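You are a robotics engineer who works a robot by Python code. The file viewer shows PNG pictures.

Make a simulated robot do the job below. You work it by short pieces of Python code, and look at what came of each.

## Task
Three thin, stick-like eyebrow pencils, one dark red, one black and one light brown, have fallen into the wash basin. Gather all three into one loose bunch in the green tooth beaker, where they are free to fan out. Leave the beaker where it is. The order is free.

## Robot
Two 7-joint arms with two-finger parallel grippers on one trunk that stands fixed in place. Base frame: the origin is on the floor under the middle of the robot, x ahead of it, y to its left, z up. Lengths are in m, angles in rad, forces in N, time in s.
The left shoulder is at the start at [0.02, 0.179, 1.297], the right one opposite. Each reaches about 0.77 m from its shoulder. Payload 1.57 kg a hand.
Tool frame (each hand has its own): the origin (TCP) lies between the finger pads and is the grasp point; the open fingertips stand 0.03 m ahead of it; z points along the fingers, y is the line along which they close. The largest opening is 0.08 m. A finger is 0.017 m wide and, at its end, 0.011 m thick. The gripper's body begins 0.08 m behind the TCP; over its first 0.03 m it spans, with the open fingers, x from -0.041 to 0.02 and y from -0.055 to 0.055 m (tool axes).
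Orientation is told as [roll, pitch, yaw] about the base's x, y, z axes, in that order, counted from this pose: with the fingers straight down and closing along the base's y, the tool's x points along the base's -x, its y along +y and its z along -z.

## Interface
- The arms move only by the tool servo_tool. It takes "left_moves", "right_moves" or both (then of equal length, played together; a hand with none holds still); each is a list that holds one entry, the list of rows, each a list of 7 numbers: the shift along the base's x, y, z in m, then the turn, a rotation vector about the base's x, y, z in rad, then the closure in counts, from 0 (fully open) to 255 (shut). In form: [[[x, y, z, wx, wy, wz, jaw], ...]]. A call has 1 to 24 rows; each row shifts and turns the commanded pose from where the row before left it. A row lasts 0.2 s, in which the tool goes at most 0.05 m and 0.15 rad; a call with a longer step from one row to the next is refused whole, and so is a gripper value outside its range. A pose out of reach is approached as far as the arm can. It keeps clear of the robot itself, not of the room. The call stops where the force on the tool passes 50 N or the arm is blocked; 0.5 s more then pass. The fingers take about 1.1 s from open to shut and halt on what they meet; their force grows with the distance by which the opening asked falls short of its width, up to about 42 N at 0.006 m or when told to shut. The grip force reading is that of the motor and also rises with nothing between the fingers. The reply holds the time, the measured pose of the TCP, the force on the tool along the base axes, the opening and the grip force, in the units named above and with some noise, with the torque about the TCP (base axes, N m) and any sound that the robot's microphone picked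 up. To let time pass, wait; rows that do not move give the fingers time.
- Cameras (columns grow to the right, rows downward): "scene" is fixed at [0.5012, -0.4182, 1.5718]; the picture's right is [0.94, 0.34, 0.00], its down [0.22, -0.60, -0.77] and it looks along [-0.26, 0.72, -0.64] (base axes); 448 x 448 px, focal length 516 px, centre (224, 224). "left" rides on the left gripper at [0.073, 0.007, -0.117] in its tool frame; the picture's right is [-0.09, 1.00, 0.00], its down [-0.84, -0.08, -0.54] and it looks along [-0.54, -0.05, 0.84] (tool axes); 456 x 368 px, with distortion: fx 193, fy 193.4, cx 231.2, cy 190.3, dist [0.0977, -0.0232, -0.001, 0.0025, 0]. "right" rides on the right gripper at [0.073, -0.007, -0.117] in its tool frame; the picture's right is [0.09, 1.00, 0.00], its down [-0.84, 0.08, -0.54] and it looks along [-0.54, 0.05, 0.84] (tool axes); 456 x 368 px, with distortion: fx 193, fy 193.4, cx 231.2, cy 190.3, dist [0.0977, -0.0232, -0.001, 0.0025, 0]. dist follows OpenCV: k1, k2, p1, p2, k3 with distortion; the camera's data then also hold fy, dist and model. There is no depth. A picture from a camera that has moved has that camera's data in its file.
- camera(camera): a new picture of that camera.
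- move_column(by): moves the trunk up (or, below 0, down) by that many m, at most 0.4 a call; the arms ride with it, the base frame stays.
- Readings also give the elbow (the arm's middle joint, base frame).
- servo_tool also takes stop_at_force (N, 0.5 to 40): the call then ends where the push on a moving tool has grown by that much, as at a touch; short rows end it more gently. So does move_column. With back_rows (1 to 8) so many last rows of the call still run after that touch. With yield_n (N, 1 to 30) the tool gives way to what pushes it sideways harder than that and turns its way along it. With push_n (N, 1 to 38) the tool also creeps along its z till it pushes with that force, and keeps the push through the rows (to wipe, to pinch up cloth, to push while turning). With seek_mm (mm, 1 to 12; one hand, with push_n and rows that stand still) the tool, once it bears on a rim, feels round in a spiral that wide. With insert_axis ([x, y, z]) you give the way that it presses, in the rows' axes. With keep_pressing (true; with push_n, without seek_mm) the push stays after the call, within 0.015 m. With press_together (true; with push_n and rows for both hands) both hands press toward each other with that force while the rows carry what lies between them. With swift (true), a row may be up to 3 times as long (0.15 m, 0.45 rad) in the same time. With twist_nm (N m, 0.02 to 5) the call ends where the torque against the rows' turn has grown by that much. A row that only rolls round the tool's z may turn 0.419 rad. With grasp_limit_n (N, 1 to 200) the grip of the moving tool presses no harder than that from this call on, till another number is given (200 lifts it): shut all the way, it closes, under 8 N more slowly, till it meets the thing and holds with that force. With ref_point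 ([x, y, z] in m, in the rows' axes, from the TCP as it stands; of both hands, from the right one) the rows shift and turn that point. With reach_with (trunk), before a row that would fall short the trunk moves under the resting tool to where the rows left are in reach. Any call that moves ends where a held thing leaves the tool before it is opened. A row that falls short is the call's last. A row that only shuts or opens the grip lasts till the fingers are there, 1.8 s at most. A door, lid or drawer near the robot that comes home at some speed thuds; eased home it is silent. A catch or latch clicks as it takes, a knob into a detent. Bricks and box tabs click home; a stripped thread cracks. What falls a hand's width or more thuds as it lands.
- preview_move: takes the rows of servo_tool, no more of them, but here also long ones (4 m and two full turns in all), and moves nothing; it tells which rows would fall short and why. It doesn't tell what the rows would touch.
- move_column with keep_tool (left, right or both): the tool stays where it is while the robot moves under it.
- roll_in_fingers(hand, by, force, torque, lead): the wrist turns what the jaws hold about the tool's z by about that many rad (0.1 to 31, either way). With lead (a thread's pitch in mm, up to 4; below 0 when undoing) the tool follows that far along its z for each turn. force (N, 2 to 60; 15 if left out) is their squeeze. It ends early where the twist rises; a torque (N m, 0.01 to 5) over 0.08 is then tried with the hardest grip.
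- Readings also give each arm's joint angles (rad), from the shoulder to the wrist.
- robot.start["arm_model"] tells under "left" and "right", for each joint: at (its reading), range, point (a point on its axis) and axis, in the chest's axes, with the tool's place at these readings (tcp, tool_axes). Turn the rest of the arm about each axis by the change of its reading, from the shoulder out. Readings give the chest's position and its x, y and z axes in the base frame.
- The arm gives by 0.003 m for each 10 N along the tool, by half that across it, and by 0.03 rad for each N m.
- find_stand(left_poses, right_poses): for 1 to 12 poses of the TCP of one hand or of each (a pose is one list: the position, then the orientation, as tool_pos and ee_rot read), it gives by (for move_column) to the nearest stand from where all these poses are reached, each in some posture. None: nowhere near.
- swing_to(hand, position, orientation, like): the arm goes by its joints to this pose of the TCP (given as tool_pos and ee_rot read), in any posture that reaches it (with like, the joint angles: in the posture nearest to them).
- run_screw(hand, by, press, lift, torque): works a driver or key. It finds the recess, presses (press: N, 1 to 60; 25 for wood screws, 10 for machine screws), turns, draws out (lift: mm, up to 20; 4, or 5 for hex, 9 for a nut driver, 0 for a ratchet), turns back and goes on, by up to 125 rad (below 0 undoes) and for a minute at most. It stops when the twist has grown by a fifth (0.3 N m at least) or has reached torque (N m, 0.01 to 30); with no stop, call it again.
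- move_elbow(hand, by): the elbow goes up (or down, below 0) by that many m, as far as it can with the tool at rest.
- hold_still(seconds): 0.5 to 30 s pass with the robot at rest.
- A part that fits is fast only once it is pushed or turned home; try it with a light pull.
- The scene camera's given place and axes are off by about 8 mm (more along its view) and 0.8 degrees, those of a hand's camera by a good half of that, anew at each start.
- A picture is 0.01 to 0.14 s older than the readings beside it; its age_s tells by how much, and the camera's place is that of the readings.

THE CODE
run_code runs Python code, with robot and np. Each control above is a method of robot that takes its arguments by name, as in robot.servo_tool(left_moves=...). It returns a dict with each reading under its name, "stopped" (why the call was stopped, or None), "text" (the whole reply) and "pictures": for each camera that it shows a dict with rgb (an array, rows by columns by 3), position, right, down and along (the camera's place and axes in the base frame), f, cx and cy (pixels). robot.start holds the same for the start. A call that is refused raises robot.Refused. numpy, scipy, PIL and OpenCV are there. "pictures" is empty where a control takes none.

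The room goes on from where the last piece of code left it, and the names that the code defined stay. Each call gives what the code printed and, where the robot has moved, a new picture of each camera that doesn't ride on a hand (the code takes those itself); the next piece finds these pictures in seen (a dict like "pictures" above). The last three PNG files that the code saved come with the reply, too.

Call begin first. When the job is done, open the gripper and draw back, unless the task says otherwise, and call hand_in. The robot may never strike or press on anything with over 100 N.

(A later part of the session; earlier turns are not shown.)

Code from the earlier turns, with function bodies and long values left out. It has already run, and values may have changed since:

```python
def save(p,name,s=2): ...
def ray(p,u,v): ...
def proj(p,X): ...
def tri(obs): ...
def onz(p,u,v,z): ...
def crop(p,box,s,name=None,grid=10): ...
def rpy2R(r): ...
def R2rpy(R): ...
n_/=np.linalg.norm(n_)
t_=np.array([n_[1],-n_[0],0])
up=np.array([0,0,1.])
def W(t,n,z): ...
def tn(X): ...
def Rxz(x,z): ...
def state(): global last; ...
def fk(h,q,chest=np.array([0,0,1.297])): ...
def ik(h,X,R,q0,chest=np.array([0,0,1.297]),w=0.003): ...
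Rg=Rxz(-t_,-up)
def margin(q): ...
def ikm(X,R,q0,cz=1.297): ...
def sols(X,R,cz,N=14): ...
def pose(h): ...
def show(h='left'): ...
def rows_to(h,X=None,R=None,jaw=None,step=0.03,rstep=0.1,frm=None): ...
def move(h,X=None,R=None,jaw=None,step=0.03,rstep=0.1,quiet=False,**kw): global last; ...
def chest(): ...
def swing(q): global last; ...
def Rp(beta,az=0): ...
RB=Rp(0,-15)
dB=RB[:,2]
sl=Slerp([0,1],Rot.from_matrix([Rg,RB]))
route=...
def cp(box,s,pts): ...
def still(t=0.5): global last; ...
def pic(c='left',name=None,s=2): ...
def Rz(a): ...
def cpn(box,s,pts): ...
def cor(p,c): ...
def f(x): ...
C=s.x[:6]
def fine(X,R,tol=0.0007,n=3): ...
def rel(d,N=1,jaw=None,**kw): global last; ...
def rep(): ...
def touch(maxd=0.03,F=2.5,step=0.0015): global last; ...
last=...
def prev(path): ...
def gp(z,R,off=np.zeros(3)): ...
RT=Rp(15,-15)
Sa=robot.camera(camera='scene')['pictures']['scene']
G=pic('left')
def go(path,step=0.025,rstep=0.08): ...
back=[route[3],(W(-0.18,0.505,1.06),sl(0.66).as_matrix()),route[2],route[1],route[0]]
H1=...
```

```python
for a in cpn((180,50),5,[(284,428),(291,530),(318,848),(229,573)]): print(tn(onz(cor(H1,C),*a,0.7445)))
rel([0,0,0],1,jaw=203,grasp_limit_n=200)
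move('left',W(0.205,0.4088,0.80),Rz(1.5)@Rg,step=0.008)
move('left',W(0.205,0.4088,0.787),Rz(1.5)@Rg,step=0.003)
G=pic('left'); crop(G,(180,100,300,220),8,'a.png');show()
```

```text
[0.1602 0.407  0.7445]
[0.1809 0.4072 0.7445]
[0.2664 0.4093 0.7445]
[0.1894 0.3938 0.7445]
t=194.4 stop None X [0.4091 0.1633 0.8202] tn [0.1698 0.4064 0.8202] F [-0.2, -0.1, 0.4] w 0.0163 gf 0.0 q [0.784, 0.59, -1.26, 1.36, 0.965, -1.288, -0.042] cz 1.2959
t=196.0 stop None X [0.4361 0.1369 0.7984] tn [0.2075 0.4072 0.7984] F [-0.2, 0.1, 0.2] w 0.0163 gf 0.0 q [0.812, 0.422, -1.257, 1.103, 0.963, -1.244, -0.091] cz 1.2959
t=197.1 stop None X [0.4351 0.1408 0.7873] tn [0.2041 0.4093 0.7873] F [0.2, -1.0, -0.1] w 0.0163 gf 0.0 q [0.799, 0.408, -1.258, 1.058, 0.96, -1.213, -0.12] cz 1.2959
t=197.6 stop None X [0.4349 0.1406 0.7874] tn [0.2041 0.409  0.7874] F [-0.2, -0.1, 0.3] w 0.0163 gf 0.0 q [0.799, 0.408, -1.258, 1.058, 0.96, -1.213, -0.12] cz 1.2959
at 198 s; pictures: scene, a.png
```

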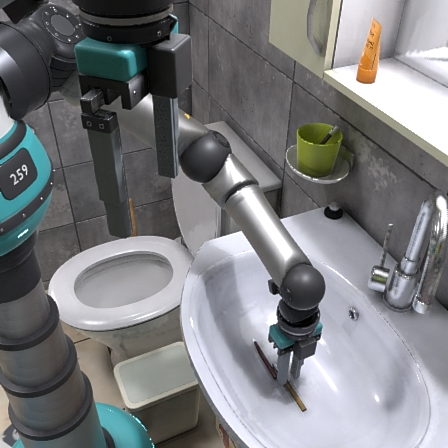

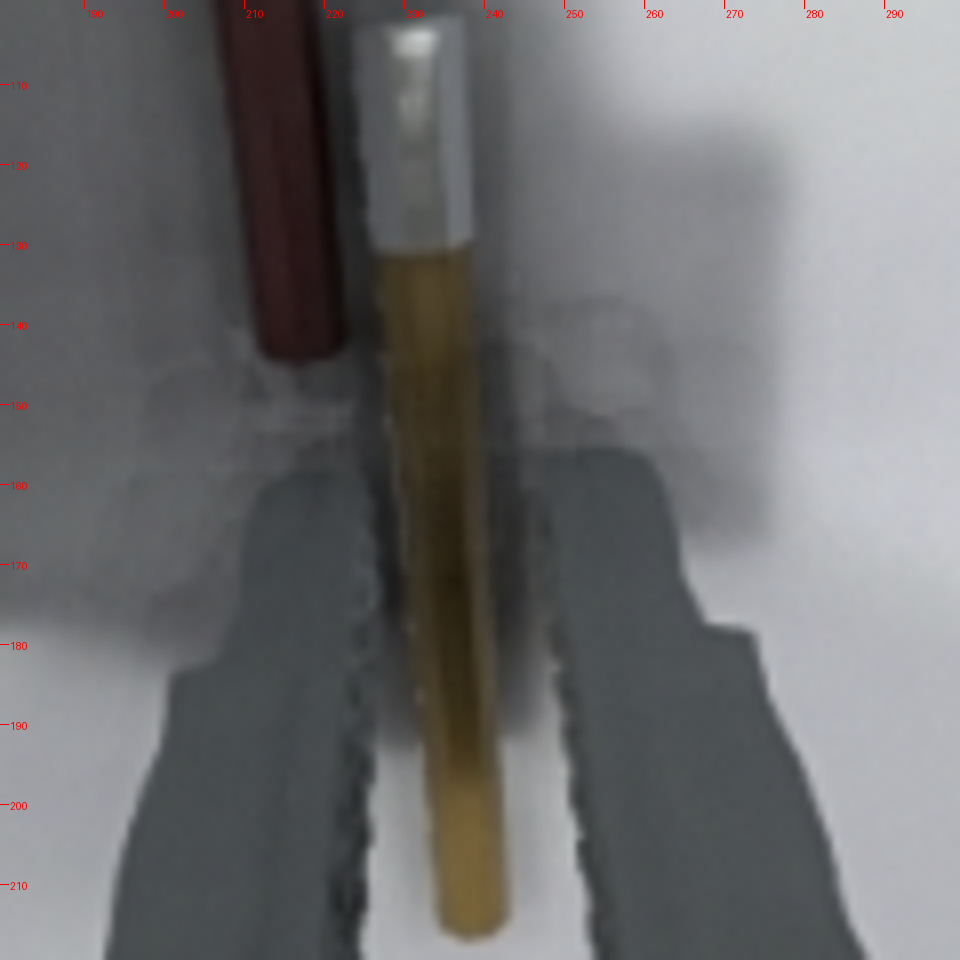

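```python
X=touch(0.024,3.5,0.001)
if X[2]<0.773:
    rel([0,0,0],3,jaw=255,grasp_limit_n=7); rep()
    if last['left_grip_width']>0.004:
        rel([0,0,0.012],4)
        rel([0,0,0.04],4)
G=pic('left'); crop(G,(170,80,310,250),6,'a.png'); show()
```

```text
touch [0.2044 0.4096 0.7692] F [-0.38, 0.09, 0.34] T [-0.03, 0.02, 0.01]
t=204.2 stop None X [0.4357 0.1408 0.7692] tn [0.2045 0.4097 0.7692] F [-1.1, -0.2, 0.4] w 0.0086 gf 13.4 q [0.784, 0.368, -1.258, 0.965, 0.955, -1.162, -0.161] cz 1.2959
[0.2045 0.4097 0.7692] F [0.27, -0.15, 0.11] T [0.0, 0.01, 0.02] w 0.0086 gf 14.0
t=205.9 stop None X [0.4358 0.1413 0.7825] tn [0.2042 0.4101 0.7825] F [0.6, 0.5, -0.6] w 0.0086 gf 14.8 q [0.791, 0.398, -1.253, 1.033, 0.953, -1.199, -0.134] cz 1.2959
t=207.2 stop None X [0.4357 0.141  0.8226] tn [0.2043 0.4098 0.8226] F [0.7, 0.1, -0.1] w 0.0086 gf 14.1 q [0.822, 0.473, -1.232, 1.21, 0.963, -1.309, -0.066] cz 1.2959
t=207.7 stop None X [0.4355 0.1408 0.8222] tn [0.2043 0.4095 0.8222] F [0.3, 0.0, 0.1] w 0.0086 gf 14.3 q [0.822, 0.471, -1.232, 1.208, 0.963, -1.309, -0.066] cz 1.2959
at 208 s; pictures: scene, a.png
```

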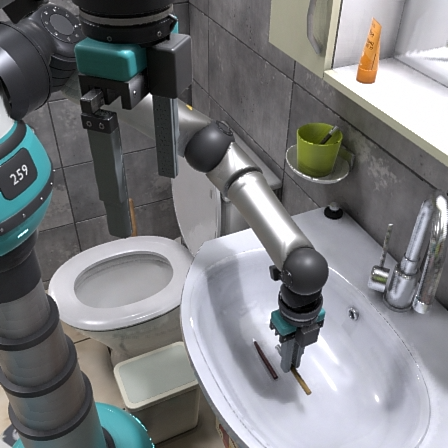

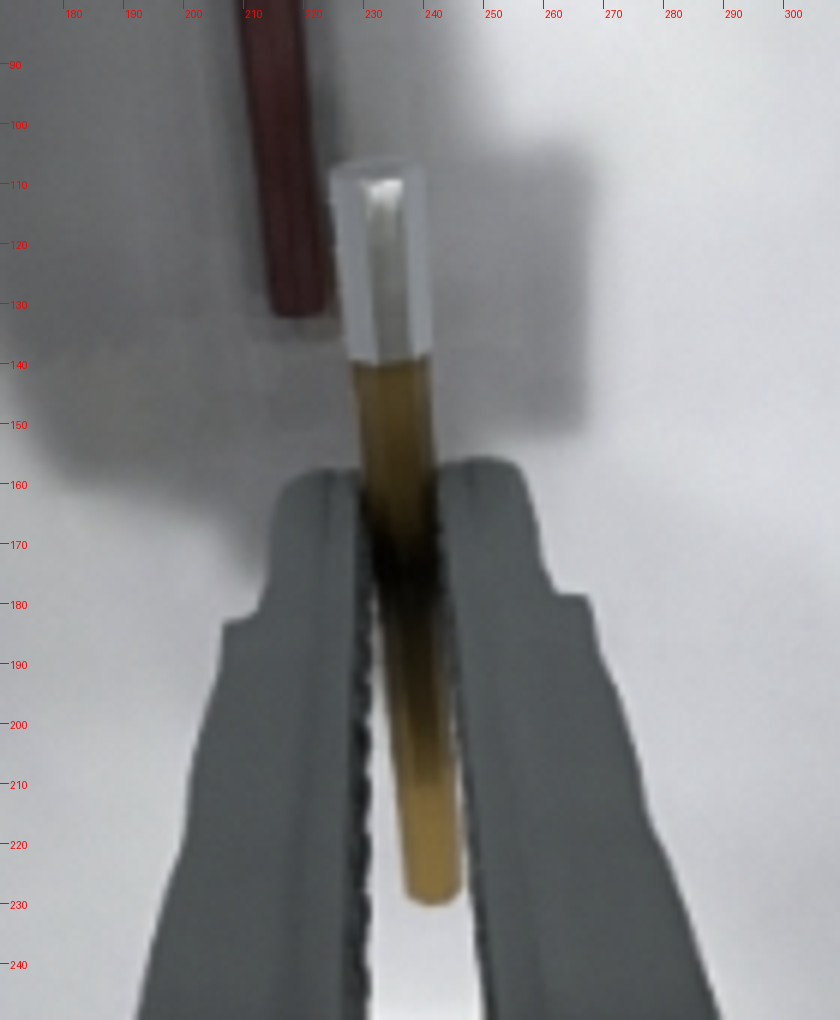

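```python
lat=np.cross(dB,up)
fwd=[(W(0.15,0.41,0.90),Rg),route[0],route[1],route[2],(W(-0.18,0.505,1.06),sl(0.66).as_matrix()),(W(-0.19,0.53,1.138),RB)]
if go(fwd):
    move('left',gp(1.138,RB,lat*0.014),RB,step=0.012)
G=pic('left','a.png')
Sa=robot.camera(camera='scene')['pictures']['scene']; crop(Sa,(220,30,370,190),6,'b.png')
```

```text
t=208.9 stop None X [0.398  0.179  0.8998] tn [0.1508 0.4095 0.8998] F [-0.1, -0.2, 0.3] w 0.0086 gf 14.0 q [0.831, 0.747, -1.164, 1.655, 1.04, -1.484, 0.023] cz 1.2959
t=210.1 stop None X [0.3482 0.1876 0.9492] tn [0.1098 0.38   0.9492] F [-0.8, 0.1, -0.3] w 0.0086 gf 13.8 q [0.815, 0.909, -1.115, 1.976, 1.101, -1.585, 0.161] cz 1.2959
t=211.8 stop None X [0.3001 0.3213 0.9596] tn [-0.0193  0.4392  0.9596] F [-0.8, 1.0, 0.0] w 0.0086 gf 13.6 q [0.785, 1.269, -1.236, 2.206, 0.866, -1.59, -0.11] cz 1.2957
t=214.4 stop None X [0.2389 0.4664 1.0363] tn [-0.1658  0.4971  1.0363] F [0.5, -0.4, 0.5] w 0.0086 gf 14.0 q [0.56, 1.803, -1.449, 2.487, 0.0, -1.45, -0.375] cz 1.2957
t=215.3 stop None X [0.2348 0.4824 1.0607] tn [-0.1801  0.5054  1.0607] F [-0.7, -0.4, -0.3] w 0.0086 gf 14.4 q [0.51, 1.881, -1.492, 2.499, -0.201, -1.442, -0.382] cz 1.2957
t=217.7 stop None X [0.2454 0.5064 1.1374] tn [-0.1898  0.5297  1.1374] F [0.6, 0.4, -0.8] w 0.0086 gf 13.7 q [0.386, 2.028, -1.653, 2.316, -1.021, -1.442, -0.415] cz 1.2962
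t=220.1 stop None X [0.3547 0.4876 1.1393] tn [-0.0999  0.5946  1.1393] F [0.5, 0.0, -0.3] w 0.0086 gf 13.5 q [0.489, 1.81, -1.337, 2.224, -0.721, -1.255, -0.74] cz 1.2962
at 221 s; pictures: scene, a.png, b.png
```

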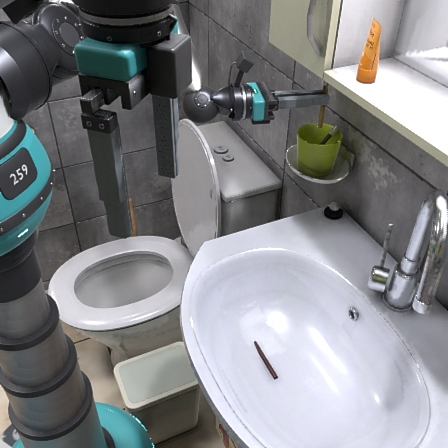

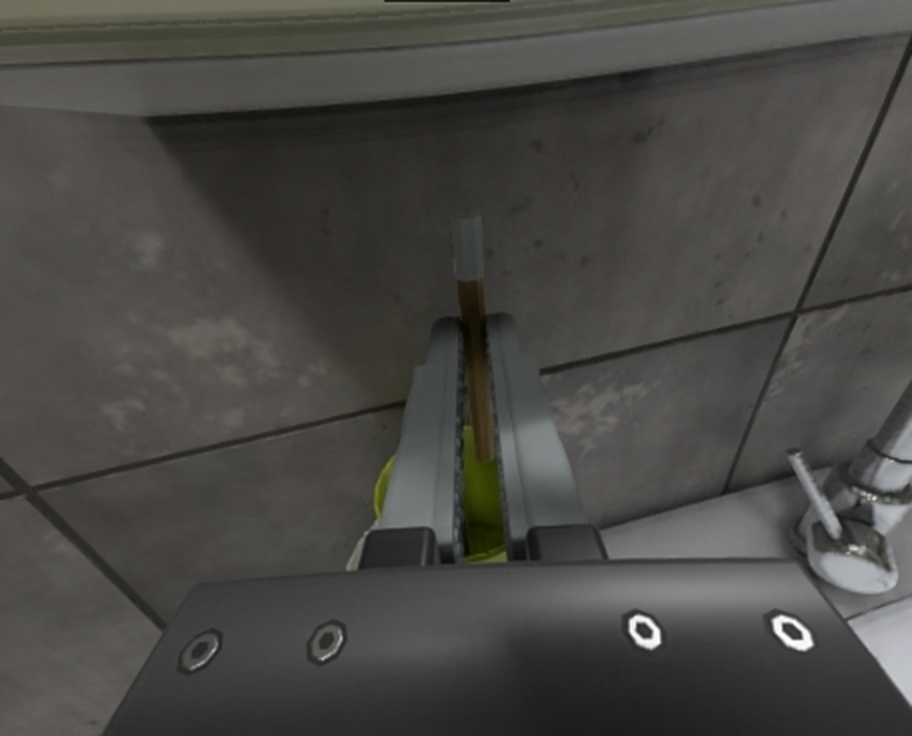

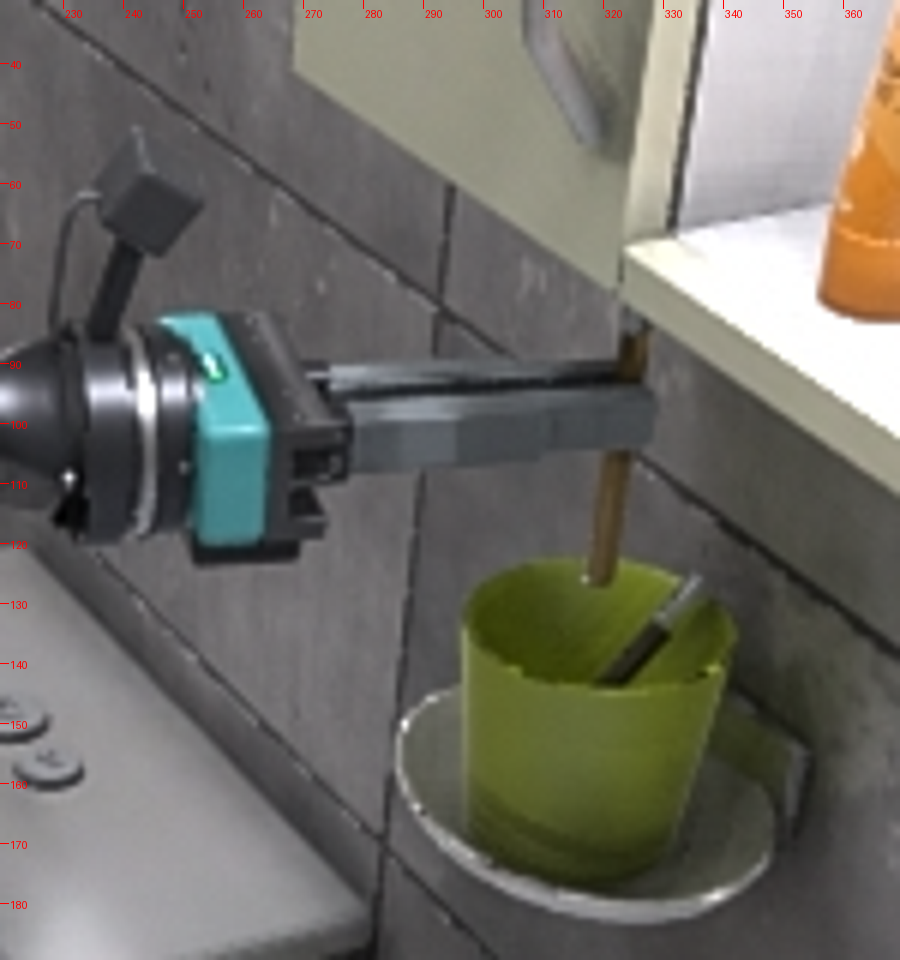

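```python
move('left',gp(1.10,RB,lat*0.014),RB,step=0.01,stop_at_force=4)
move('left',gp(1.085,RT,dB*0.008+lat*0.014),RT,step=0.008,rstep=0.05)
move('left',gp(1.062,RT,dB*0.010+lat*0.014),RT,step=0.003,stop_at_force=3.5)
G=pic('left'); crop(G,(150,90,330,270),5,'a.png'); rep()
if not last['stopped'] and abs(last['left_mean force'][2])<1 and pose('left')[0][2]<1.075:
    rel([0,0,0],4,jaw=192); still(1.0)
    move('left',pose('left')[0]-RT[:,2]*0.03+up*0.025-lat*0.014,step=0.01)
    rel([0,0,0],1,jaw=0)
    G=pic('left'); crop(G,(160,110,320,270),6,'b.png')
```

```text
t=222.7 stop None X [0.3554 0.4912 1.099 ] tn [-0.1019  0.5977  1.099 ] F [0.6, 0.4, -1.2] w 0.0086 gf 13.7 q [0.447, 1.693, -1.381, 2.112, -0.801, -1.307, -0.696] cz 1.2962
t=224.4 stop None X [0.3646 0.4944 1.0909] tn [-0.0978  0.6065  1.0909] F [0.2, 0.6, 0.4] w 0.0086 gf 13.6 q [0.483, 1.799, -1.272, 2.176, -0.475, -1.018, -0.843] cz 1.2962
t=226.4 stop None X [0.3647 0.4947 1.069 ] tn [-0.0979  0.6067  1.069 ] F [0.5, -0.3, 0.0] w 0.0086 gf 13.9 q [0.461, 1.737, -1.297, 2.122, -0.527, -1.04, -0.813] cz 1.2962
[-0.0979  0.6067  1.069 ] F [-0.16, -0.12, 0.07] T [-0.01, 0.01, 0.03] w 0.0086 gf 13.9
t=228.8 stop None X [0.3647 0.4945 1.0688] tn [-0.0978  0.6066  1.0688] F [1.0, -0.8, -0.8] w 0.0197 gf 0.0 q [0.461, 1.742, -1.297, 2.122, -0.525, -1.026, -0.815] cz 1.2962
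t=231.2 stop None X [0.3324 0.4916 1.1019] tn [-0.1183  0.5815  1.1019] F [0.1, -0.5, 0.4] w 0.0197 gf 0.1 q [0.459, 1.913, -1.328, 2.267, -0.543, -1.037, -0.749] cz 1.2962
t=232.4 stop None X [0.3325 0.4922 1.1022] tn [-0.1187  0.582   1.1022] F [-0.4, 0.8, 0.4] w 0.0801 gf 0.1 q [0.459, 1.911, -1.326, 2.265, -0.543, -1.035, -0.75] cz 1.2962
at 233 s; pictures: scene, a.png, b.png
```

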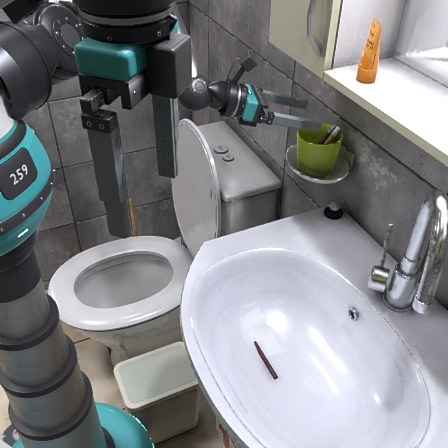

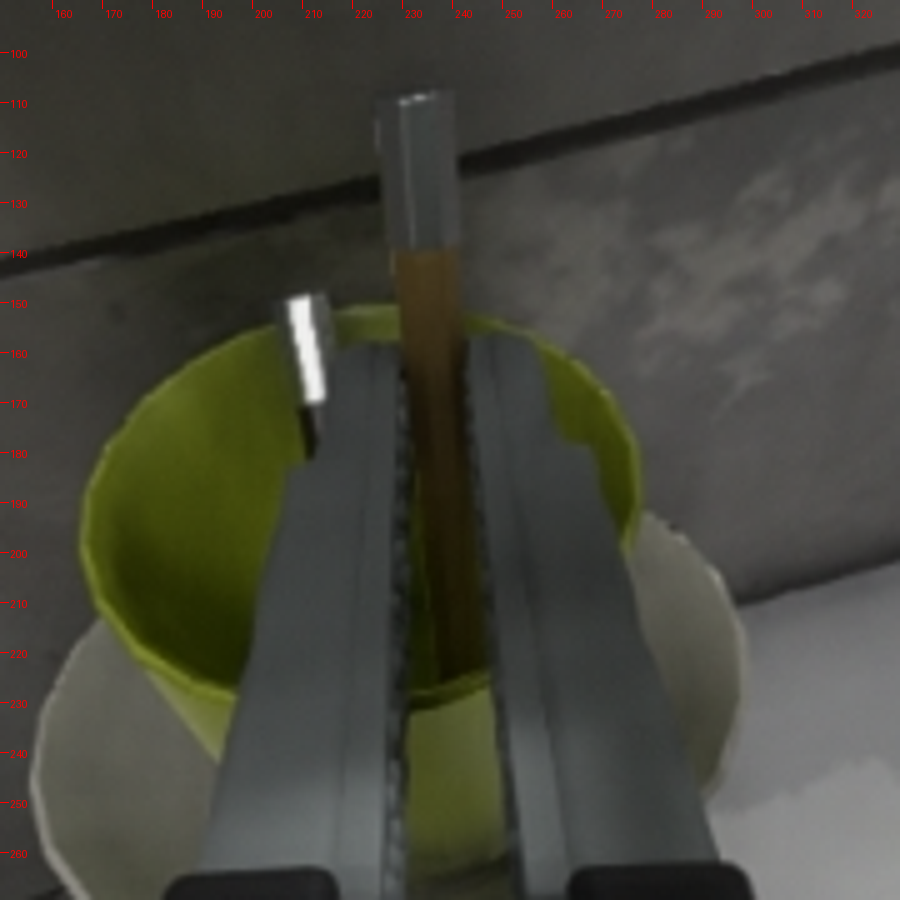

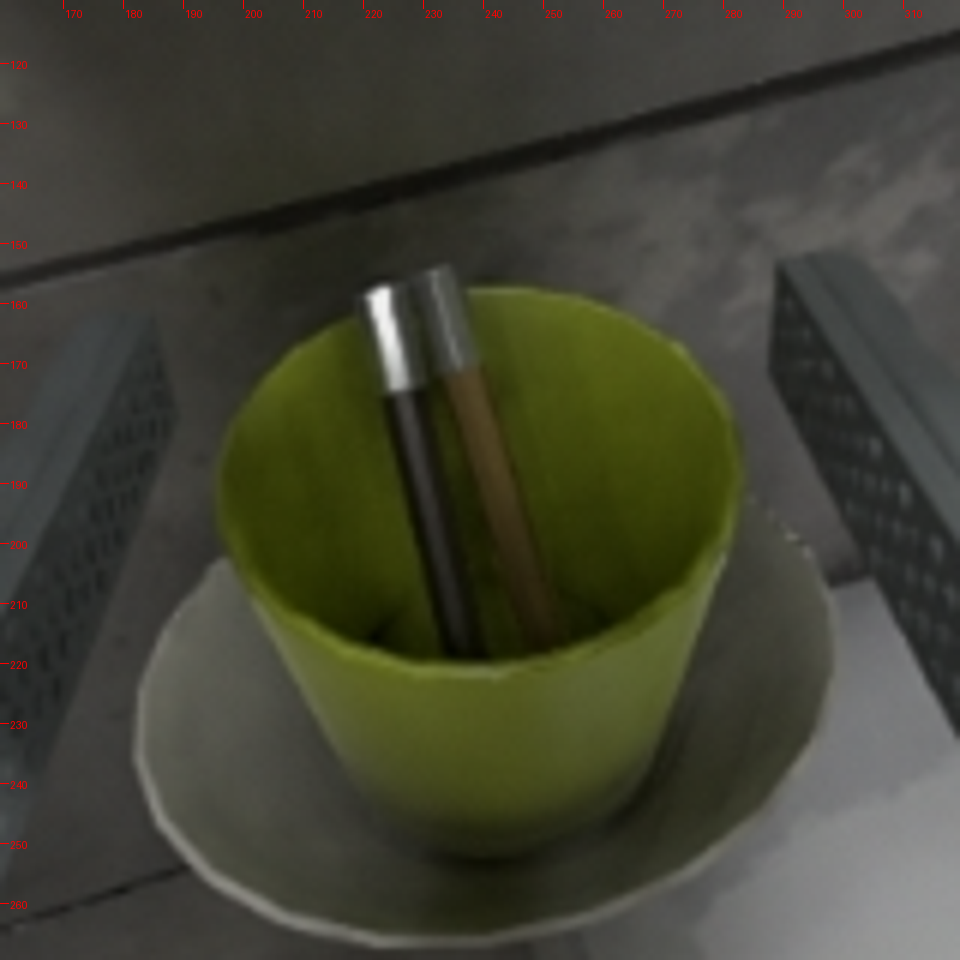

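```python
if go(back):
    move('left',W(0.15,0.40,0.85),Rg,step=0.02)
    move('left',W(0.15,0.40,0.82),Rg,step=0.01)
    H1=pic('left'); crop(H1,(180,50,320,230),5,'a.png')
    rel([0,0,0],1,jaw=205,grasp_limit_n=200)
    move('left',W(0.18,0.395,0.80),Rz(1)@Rg,step=0.008)
    move('left',W(0.18,0.395,0.788),Rz(1)@Rg,step=0.003)
    G=pic('left'); crop(G,(170,30,330,200),6,'b.png');show()
```

```text
t=234.4 stop None X [0.2438 0.5076 1.1499] tn [-0.1918  0.5294  1.1499] F [0.7, 0.5, 0.1] w 0.0801 gf 0.1 q [0.466, 2.079, -1.688, 2.339, -1.03, -1.386, -0.422] cz 1.2962
t=236.7 stop None X [0.237  0.4814 1.06  ] tn [-0.1778  0.5062  1.06  ] F [0.4, -0.5, 0.3] w 0.0801 gf 0.0 q [0.611, 1.868, -1.566, 2.494, -0.195, -1.443, -0.426] cz 1.2962
t=237.7 stop None X [0.2377 0.4641 1.0347] tn [-0.165   0.4946  1.0347] F [0.4, 0.0, 0.0] w 0.0801 gf 0.1 q [0.646, 1.782, -1.529, 2.485, -0.005, -1.48, -0.389] cz 1.2962
t=240.4 stop None X [0.3002 0.324  0.9592] tn [-0.0212  0.4412  0.9592] F [0.2, 0.4, 0.0] w 0.0801 gf 0.0 q [0.85, 1.272, -1.314, 2.201, 0.864, -1.567, -0.098] cz 1.2971
t=242.0 stop None X [0.3464 0.1873 0.9513] tn [0.1088 0.3785 0.9513] F [0.9, 0.4, 0.2] w 0.0801 gf 0.1 q [0.866, 0.923, -1.18, 1.984, 1.126, -1.552, 0.19] cz 1.297
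t=243.6 stop None X [0.3921 0.1715 0.8502] tn [0.152  0.4001 0.8502] F [-0.3, 0.3, 1.2] w 0.0801 gf 0.1 q [0.815, 0.693, -1.281, 1.538, 1.009, -1.347, 0.023] cz 1.2945
t=244.9 stop None X [0.392  0.1749 0.8189] tn [0.1495 0.4024 0.8189] F [0.3, 0.2, -0.3] w 0.0801 gf 0.1 q [0.77, 0.665, -1.29, 1.457, 0.972, -1.265, 0.005] cz 1.2945
t=246.5 stop None X [0.3924 0.1746 0.8193] tn [0.15   0.4024 0.8193] F [-0.1, 0.3, 1.3] w 0.0164 gf 0.0 q [0.77, 0.665, -1.29, 1.457, 0.972, -1.265, 0.005] cz 1.2945
t=247.9 stop None X [0.4062 0.1467 0.7999] tn [0.1796 0.3928 0.7999] F [0.7, 0.5, -0.9] w 0.0164 gf 0.1 q [0.777, 0.536, -1.299, 1.297, 0.953, -1.239, -0.01] cz 1.2945
t=249.2 stop None X [0.4081 0.1472 0.7888] tn [0.1806 0.3945 0.7888] F [-0.7, 0.3, -0.7] w 0.0164 gf 0.0 q [0.77, 0.504, -1.3, 1.225, 0.956, -1.213, -0.044] cz 1.2945
t=249.7 stop None X [0.4079 0.1471 0.7888] tn [0.1805 0.3943 0.7888] F [0.4, 0.5, -1.2] w 0.0164 gf 0.0 q [0.77, 0.504, -1.3, 1.227, 0.955, -1.215, -0.042] cz 1.2945
at 250 s; pictures: scene, a.png, b.png
```

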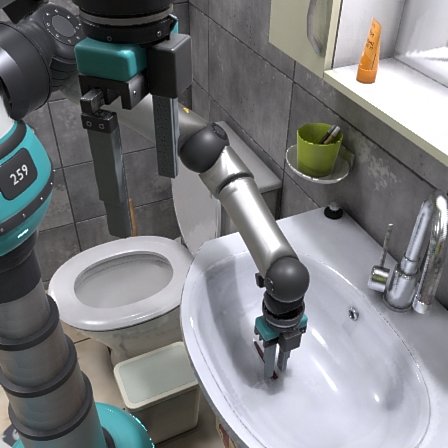

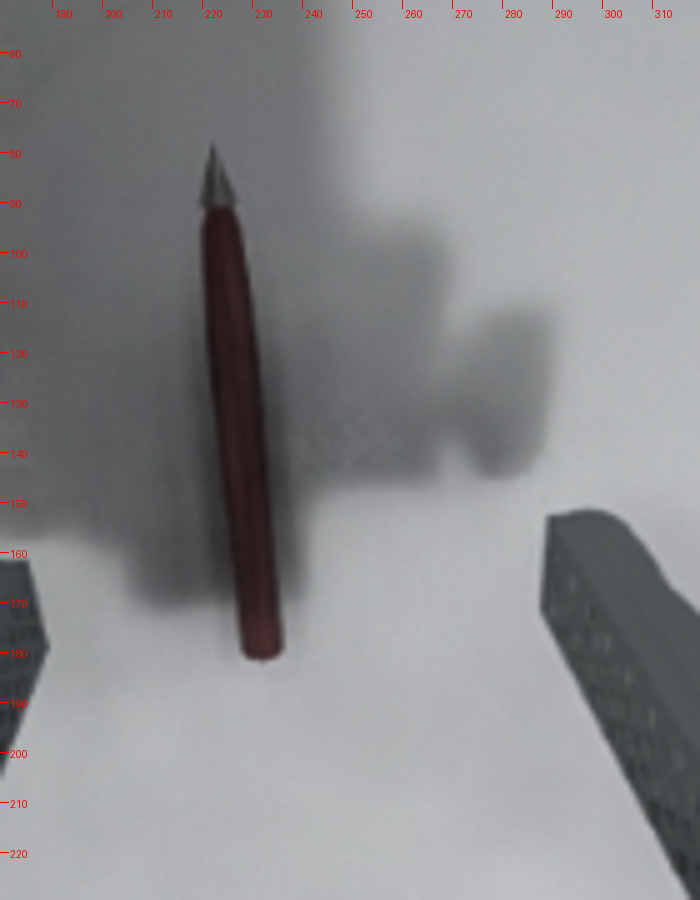

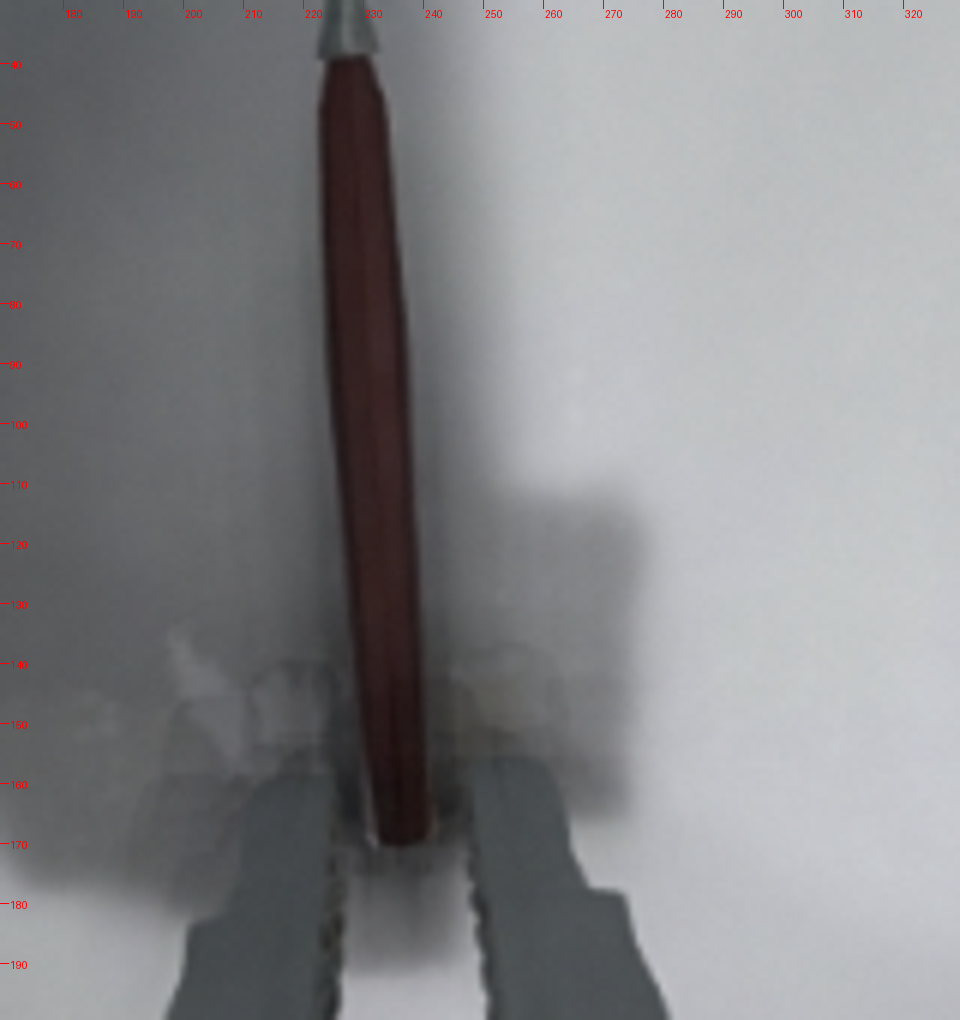

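```python
X=touch(0.024,3.5,0.001)
if X[2]<0.774:
    rel([0,0,0],3,jaw=255,grasp_limit_n=7); rep()
G=pic('left'); crop(G,(170,30,330,200),6,'b.png');show()
```

```text
touch [0.1801 0.3954 0.7704] F [0.19, -0.01, 0.14] T [-0.04, 0.0, 0.02]
t=256.1 stop None X [0.4084 0.1486 0.7703] tn [0.1798 0.3957 0.7703] F [-0.3, 0.1, 0.6] w 0.0089 gf 15.1 q [0.752, 0.468, -1.304, 1.141, 0.949, -1.168, -0.077] cz 1.2945
[0.1798 0.3957 0.7703] F [-0.17, 0.18, -0.15] T [-0.04, -0.04, -0.01] w 0.0089 gf 15.2
t=257.2 stop None X [0.4084 0.1486 0.7704] tn [0.1798 0.3957 0.7704] F [0.4, -0.2, -0.4] w 0.0089 gf 15.2 q [0.752, 0.468, -1.304, 1.141, 0.949, -1.168, -0.077] cz 1.2945
at 257 s; pictures: scene, b.png
```

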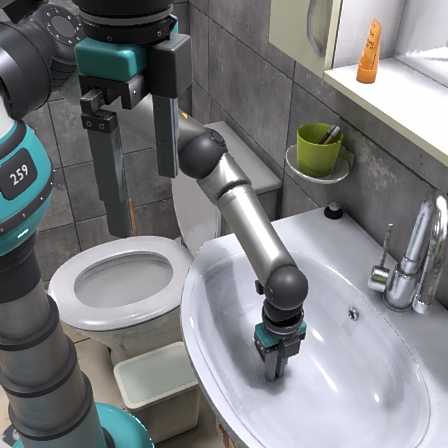

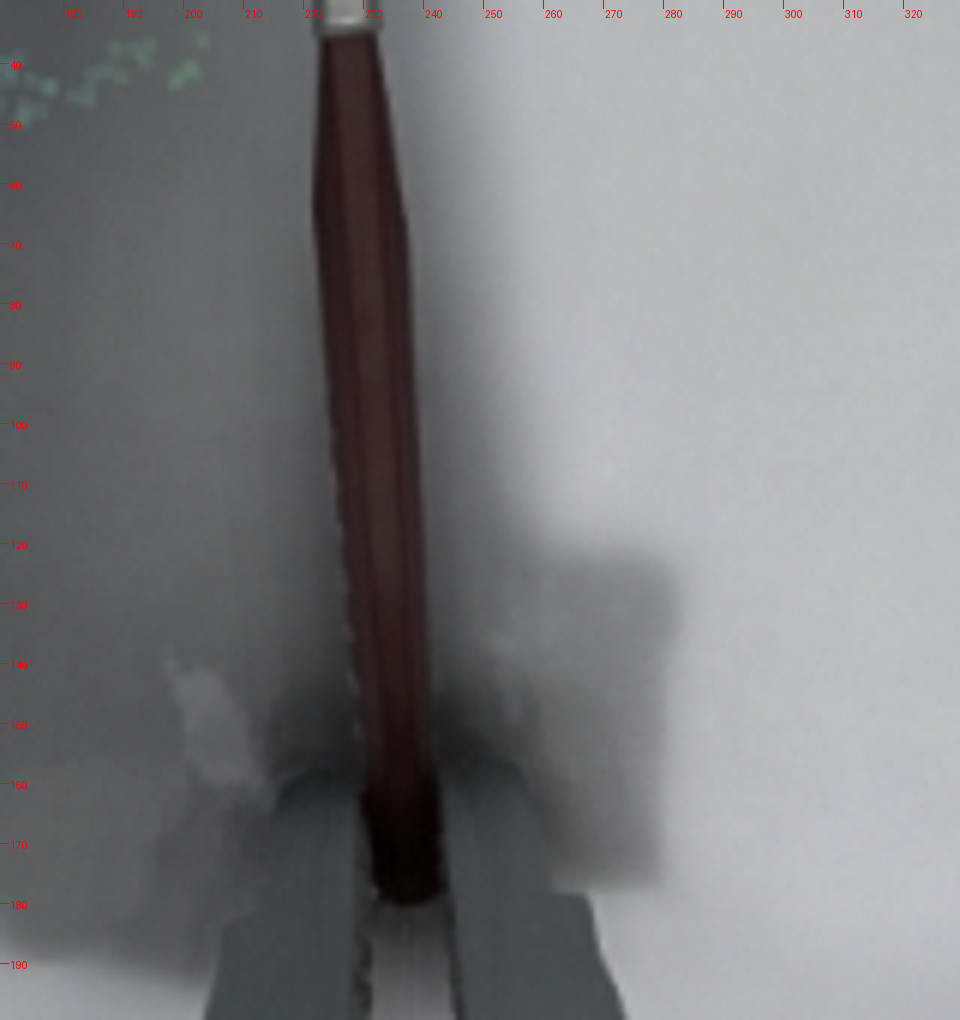

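```python
rel(t_*0.012+up*0.0015,6,stop_at_force=5); rep()
if not last['stopped']:
    rel(t_*0.035+up*0.002,8,stop_at_force=5); rep()
G=pic('left'); crop(G,(170,0,330,200),5,'b.png');show()
```

```text
t=258.7 stop None X [0.4163 0.138  0.7708] tn [0.1929 0.3939 0.7708] F [0.6, -0.3, 0.0] w 0.0089 gf 14.7 q [0.766, 0.428, -1.3, 1.094, 0.951, -1.171, -0.087] cz 1.2945
[0.1918 0.3953 0.7723] F [-0.34, -0.2, -0.27] T [0.02, 0.01, 0.02] w 0.0089 gf 15.5
t=261.3 stop None X [0.4429 0.1155 0.7729] tn [0.2276 0.3971 0.7729] F [-0.2, 0.6, 0.6] w 0.0089 gf 15.5 q [0.817, 0.29, -1.288, 0.89, 0.969, -1.162, -0.159] cz 1.2945
[0.2274 0.3968 0.7728] F [0.07, -0.35, 0.03] T [-0.03, 0.04, 0.01] w 0.0089 gf 14.9
t=262.4 stop None X [0.4425 0.1155 0.7727] tn [0.2273 0.3968 0.7727] F [-0.9, -0.3, 0.7] w 0.0089 gf 14.4 q [0.817, 0.291, -1.288, 0.892, 0.969, -1.162, -0.157] cz 1.2945
at 262 s; pictures: scene, b.png
```

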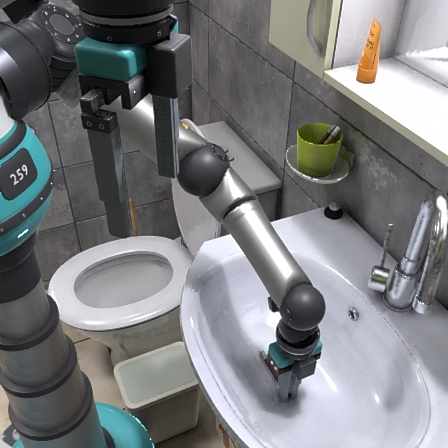

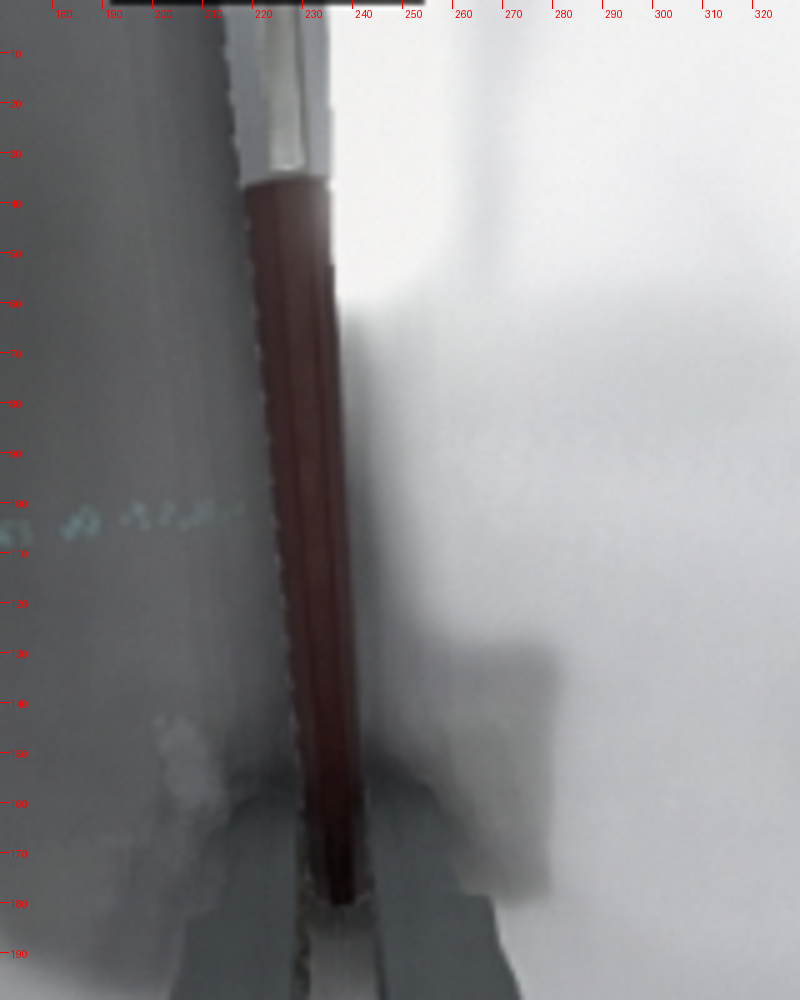

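```python
rel(up*0.003,2)
rel(t_*0.02+n_*0.025,6,stop_at_force=5); rep()
X=touch(0.012,3.5,0.001)
rel([0,0,0],3,jaw=200); still()
rel(up*0.035,5)
rel([0,0,0],1,jaw=0,grasp_limit_n=200)
move('left',W(0.18,0.42,0.82),Rg,step=0.012)
H1=pic('left'); crop(H1,(180,70,320,230),6,'a.png')
```

```text
t=263.2 stop None X [0.4415 0.1155 0.776 ] tn [0.2266 0.3961 0.776 ] F [0.8, -0.1, -0.1] w 0.0089 gf 14.6 q [0.819, 0.298, -1.288, 0.913, 0.967, -1.173, -0.147] cz 1.2945
t=264.9 stop None X [0.4715 0.118  0.7763] tn [0.2458 0.4193 0.7763] F [-0.2, -0.3, 0.1] w 0.0089 gf 14.8 q [0.881, 0.161, -1.25, 0.593, 1.019, -1.121, -0.332] cz 1.2945
[0.246  0.4194 0.7763] F [0.04, -0.15, -0.22] T [0.02, 0.02, -0.02] w 0.0089 gf 15.0
touch [0.2484 0.4202 0.7692] F [-0.12, -0.17, 0.17] T [0.02, 0.04, -0.01]
t=269.1 stop None X [0.474  0.1168 0.7693] tn [0.2484 0.4202 0.7693] F [1.1, 0.6, -0.4] w 0.0171 gf 0.0 q [0.887, 0.113, -1.241, 0.499, 1.025, -1.093, -0.375] cz 1.2945
t=271.2 stop None X [0.4727 0.118  0.8054] tn [0.2467 0.4202 0.8054] F [0.1, -0.3, 0.5] w 0.0171 gf 0.1 q [0.894, 0.255, -1.243, 0.813, 0.997, -1.225, -0.23] cz 1.2945
t=272.5 stop None X [0.4728 0.1179 0.8056] tn [0.2468 0.4202 0.8056] F [0.1, -0.6, -0.6] w 0.0794 gf 0.0 q [0.895, 0.255, -1.243, 0.813, 0.997, -1.225, -0.23] cz 1.2945
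t=274.2 stop None X [0.427  0.166  0.8192] tn [0.1804 0.4211 0.8192] F [-0.2, 0.6, -0.8] w 0.0794 gf 0.1 q [0.801, 0.545, -1.229, 1.258, 0.979, -1.292, -0.106] cz 1.2945
at 275 s; pictures: scene, a.png
```

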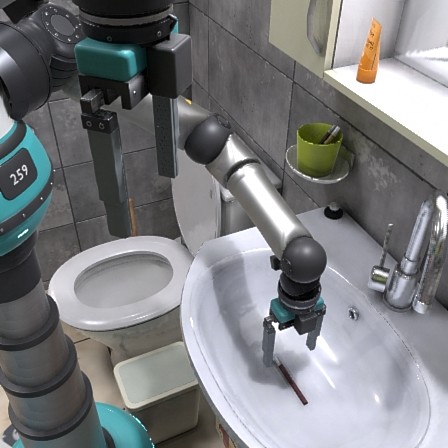

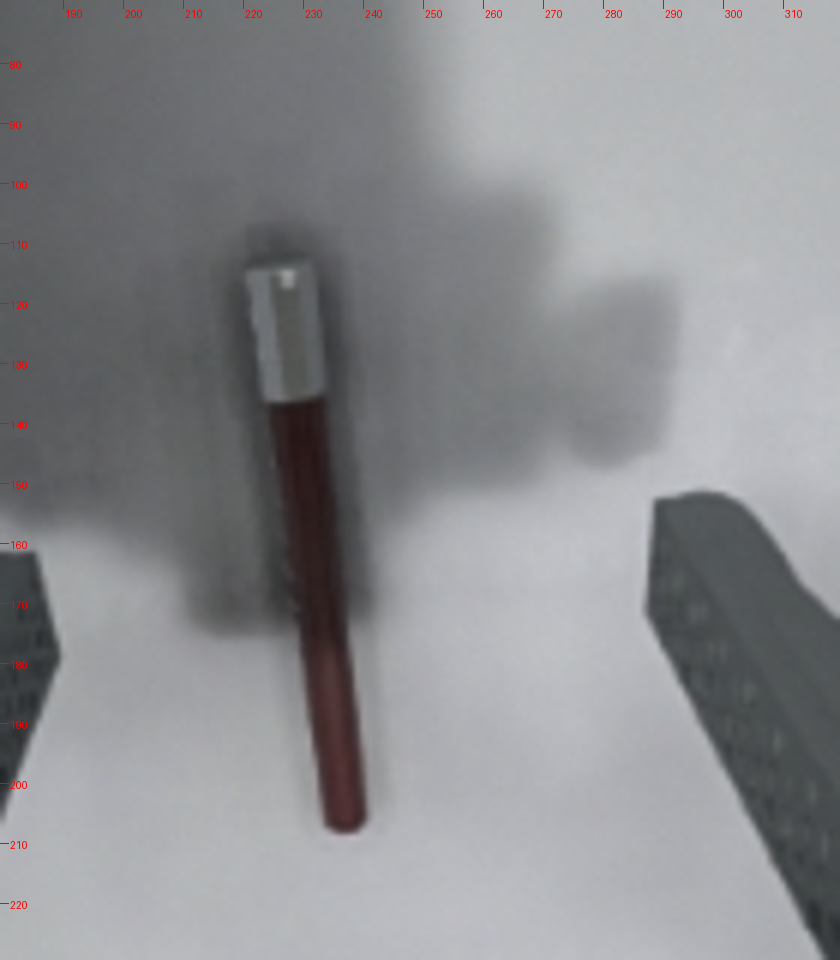

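```python
pts=[tn(onz(cor(H1,C),*a,0.7445)) for a in cpn((180,70),6,[(280,265),(297,402),(345,824)])];print(pts)
d=pts[2]-pts[0];ang=np.degrees(np.arctan2(d[1],d[0]));g=pts[0]+d/np.linalg.norm(d)*0.033;print(ang,g)
rel([0,0,0],1,jaw=200)
move('left',W(g[0],g[1]+0.0005,0.80),Rz(ang)@Rg,step=0.008)
move('left',W(g[0],g[1]+0.0005,0.787),Rz(ang)@Rg,step=0.003)
G=pic('left'); crop(G,(180,110,300,230),8,'a.png');show()
```

```text
[array([0.1502, 0.4137, 0.7445]), array([0.1707, 0.4147, 0.7445]), array([0.256 , 0.4179, 0.7445])]
2.2569458044231965 [0.1832 0.415  0.7445]
t=275.8 stop None X [0.4275 0.1661 0.8196] tn [0.1807 0.4215 0.8196] F [0.3, 0.5, 0.2] w 0.0173 gf 0.0 q [0.803, 0.545, -1.229, 1.257, 0.979, -1.293, -0.108] cz 1.2945
t=276.9 stop None X [0.4242 0.1582 0.7991] tn [0.184  0.4137 0.7991] F [-0.7, -0.6, 0.0] w 0.0173 gf 0.1 q [0.777, 0.503, -1.232, 1.189, 0.958, -1.25, -0.086] cz 1.2945
t=278.2 stop None X [0.4251 0.1605 0.7883] tn [0.183  0.4159 0.7883] F [-0.1, -0.1, 0.2] w 0.0173 gf 0.1 q [0.768, 0.48, -1.234, 1.134, 0.953, -1.22, -0.11] cz 1.2945
t=278.7 stop None X [0.425  0.1604 0.7882] tn [0.183  0.4158 0.7882] F [1.1, -0.8, 0.8] w 0.0173 gf 0.0 q [0.768, 0.48, -1.234, 1.136, 0.953, -1.22, -0.11] cz 1.2945
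at 279 s; pictures: scene, a.png
```

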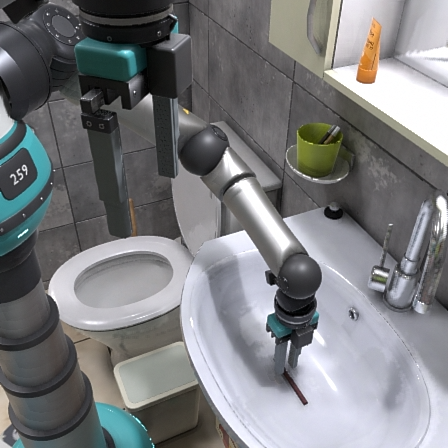

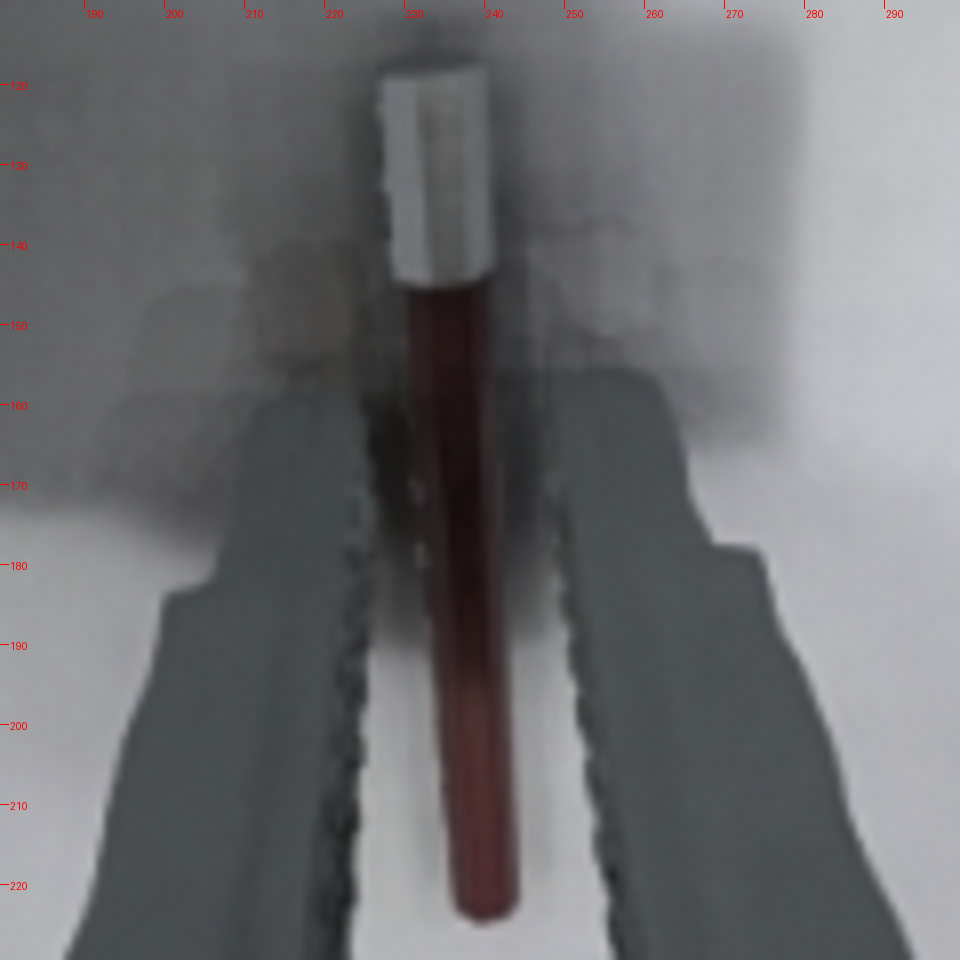

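```python
X=touch(0.024,3.5,0.001)
ok=False
if X[2]<0.773:
    rel([0,0,0],3,jaw=255,grasp_limit_n=7); rep()
    if last['left_grip_width']>0.006:
        rel([0,0,0.012],4); rel([0,0,0.04],4); ok=last['left_grip_width']>0.006
G=pic('left'); crop(G,(170,100,310,270),5,'a.png')
if ok:
    fwd[-1]=(W(-0.19,0.53,1.148),RB)
    if go(fwd): move('left',gp(1.148,RB,-lat*0.019),RB,step=0.012)
    G=pic('left','b.png')
    Sa=robot.camera(camera='scene')['pictures']['scene']; crop(Sa,(220,30,370,190),6,'c.png')
```

```text
touch [0.1824 0.4173 0.7694] F [-0.13, 0.34, 0.52] T [0.01, 0.02, 0.0]
t=285.5 stop None X [0.4259 0.1633 0.7703] tn [0.1816 0.4184 0.7703] F [-0.2, 0.2, 0.1] w 0.009 gf 6.8 q [0.752, 0.44, -1.234, 1.038, 0.949, -1.169, -0.155] cz 1.2945
[0.1816 0.4184 0.7703] F [0.43, 0.25, 0.19] T [0.0, 0.02, 0.03] w 0.009 gf 6.8
t=287.4 stop None X [0.4237 0.1621 0.7822] tn [0.1809 0.416  0.7822] F [0.4, 0.6, -0.1] w 0.009 gf 6.6 q [0.757, 0.468, -1.229, 1.103, 0.948, -1.203, -0.127] cz 1.2945
t=288.7 stop None X [0.4258 0.1611 0.8218] tn [0.1831 0.4168 0.8218] F [-0.1, -0.8, -0.7] w 0.009 gf 6.6 q [0.789, 0.541, -1.206, 1.276, 0.962, -1.312, -0.065] cz 1.2945
t=290.3 stop None X [0.3985 0.18   0.8996] tn [0.1504 0.4106 0.8996] F [0.6, -0.6, 1.0] w 0.009 gf 7.1 q [0.819, 0.747, -1.147, 1.66, 1.033, -1.492, 0.016] cz 1.2945
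t=291.4 stop None X [0.3473 0.1874 0.9523] tn [0.1093 0.3792 0.9523] F [0.5, -0.6, -0.1] w 0.009 gf 6.9 q [0.805, 0.906, -1.094, 1.983, 1.1, -1.599, 0.159] cz 1.2945
t=293.0 stop None X [0.2994 0.323  0.9584] tn [-0.021   0.4399  0.9584] F [-0.7, 0.2, 0.0] w 0.009 gf 6.7 q [0.735, 1.269, -1.185, 2.206, 0.853, -1.588, -0.119] cz 1.2945
t=295.7 stop None X [0.2385 0.4651 1.0357] tn [-0.1651  0.4959  1.0357] F [0.2, -0.3, 0.6] w 0.009 gf 6.6 q [0.579, 1.789, -1.461, 2.487, 0.009, -1.477, -0.375] cz 1.2935
t=296.6 stop None X [0.2339 0.481  1.0594] tn [-0.1797  0.5038  1.0594] F [0.3, 0.1, -0.5] w 0.009 gf 7.3 q [0.522, 1.88, -1.504, 2.501, -0.209, -1.443, -0.389] cz 1.2935
t=299.1 stop None X [0.245  0.5068 1.149 ] tn [-0.1904  0.5297  1.149 ] F [-1.1, 0.0, -0.2] w 0.009 gf 6.4 q [0.36, 2.075, -1.613, 2.342, -1.0, -1.426, -0.398] cz 1.2935
t=301.0 stop None X [0.3406 0.5196 1.1494] tn [-0.1326  0.607   1.1494] F [-0.4, 0.7, -0.6] w 0.009 gf 6.6 q [0.428, 1.904, -1.321, 2.178, -0.763, -1.201, -0.595] cz 1.2935
at 302 s; pictures: scene, a.png, b.png, c.png
```

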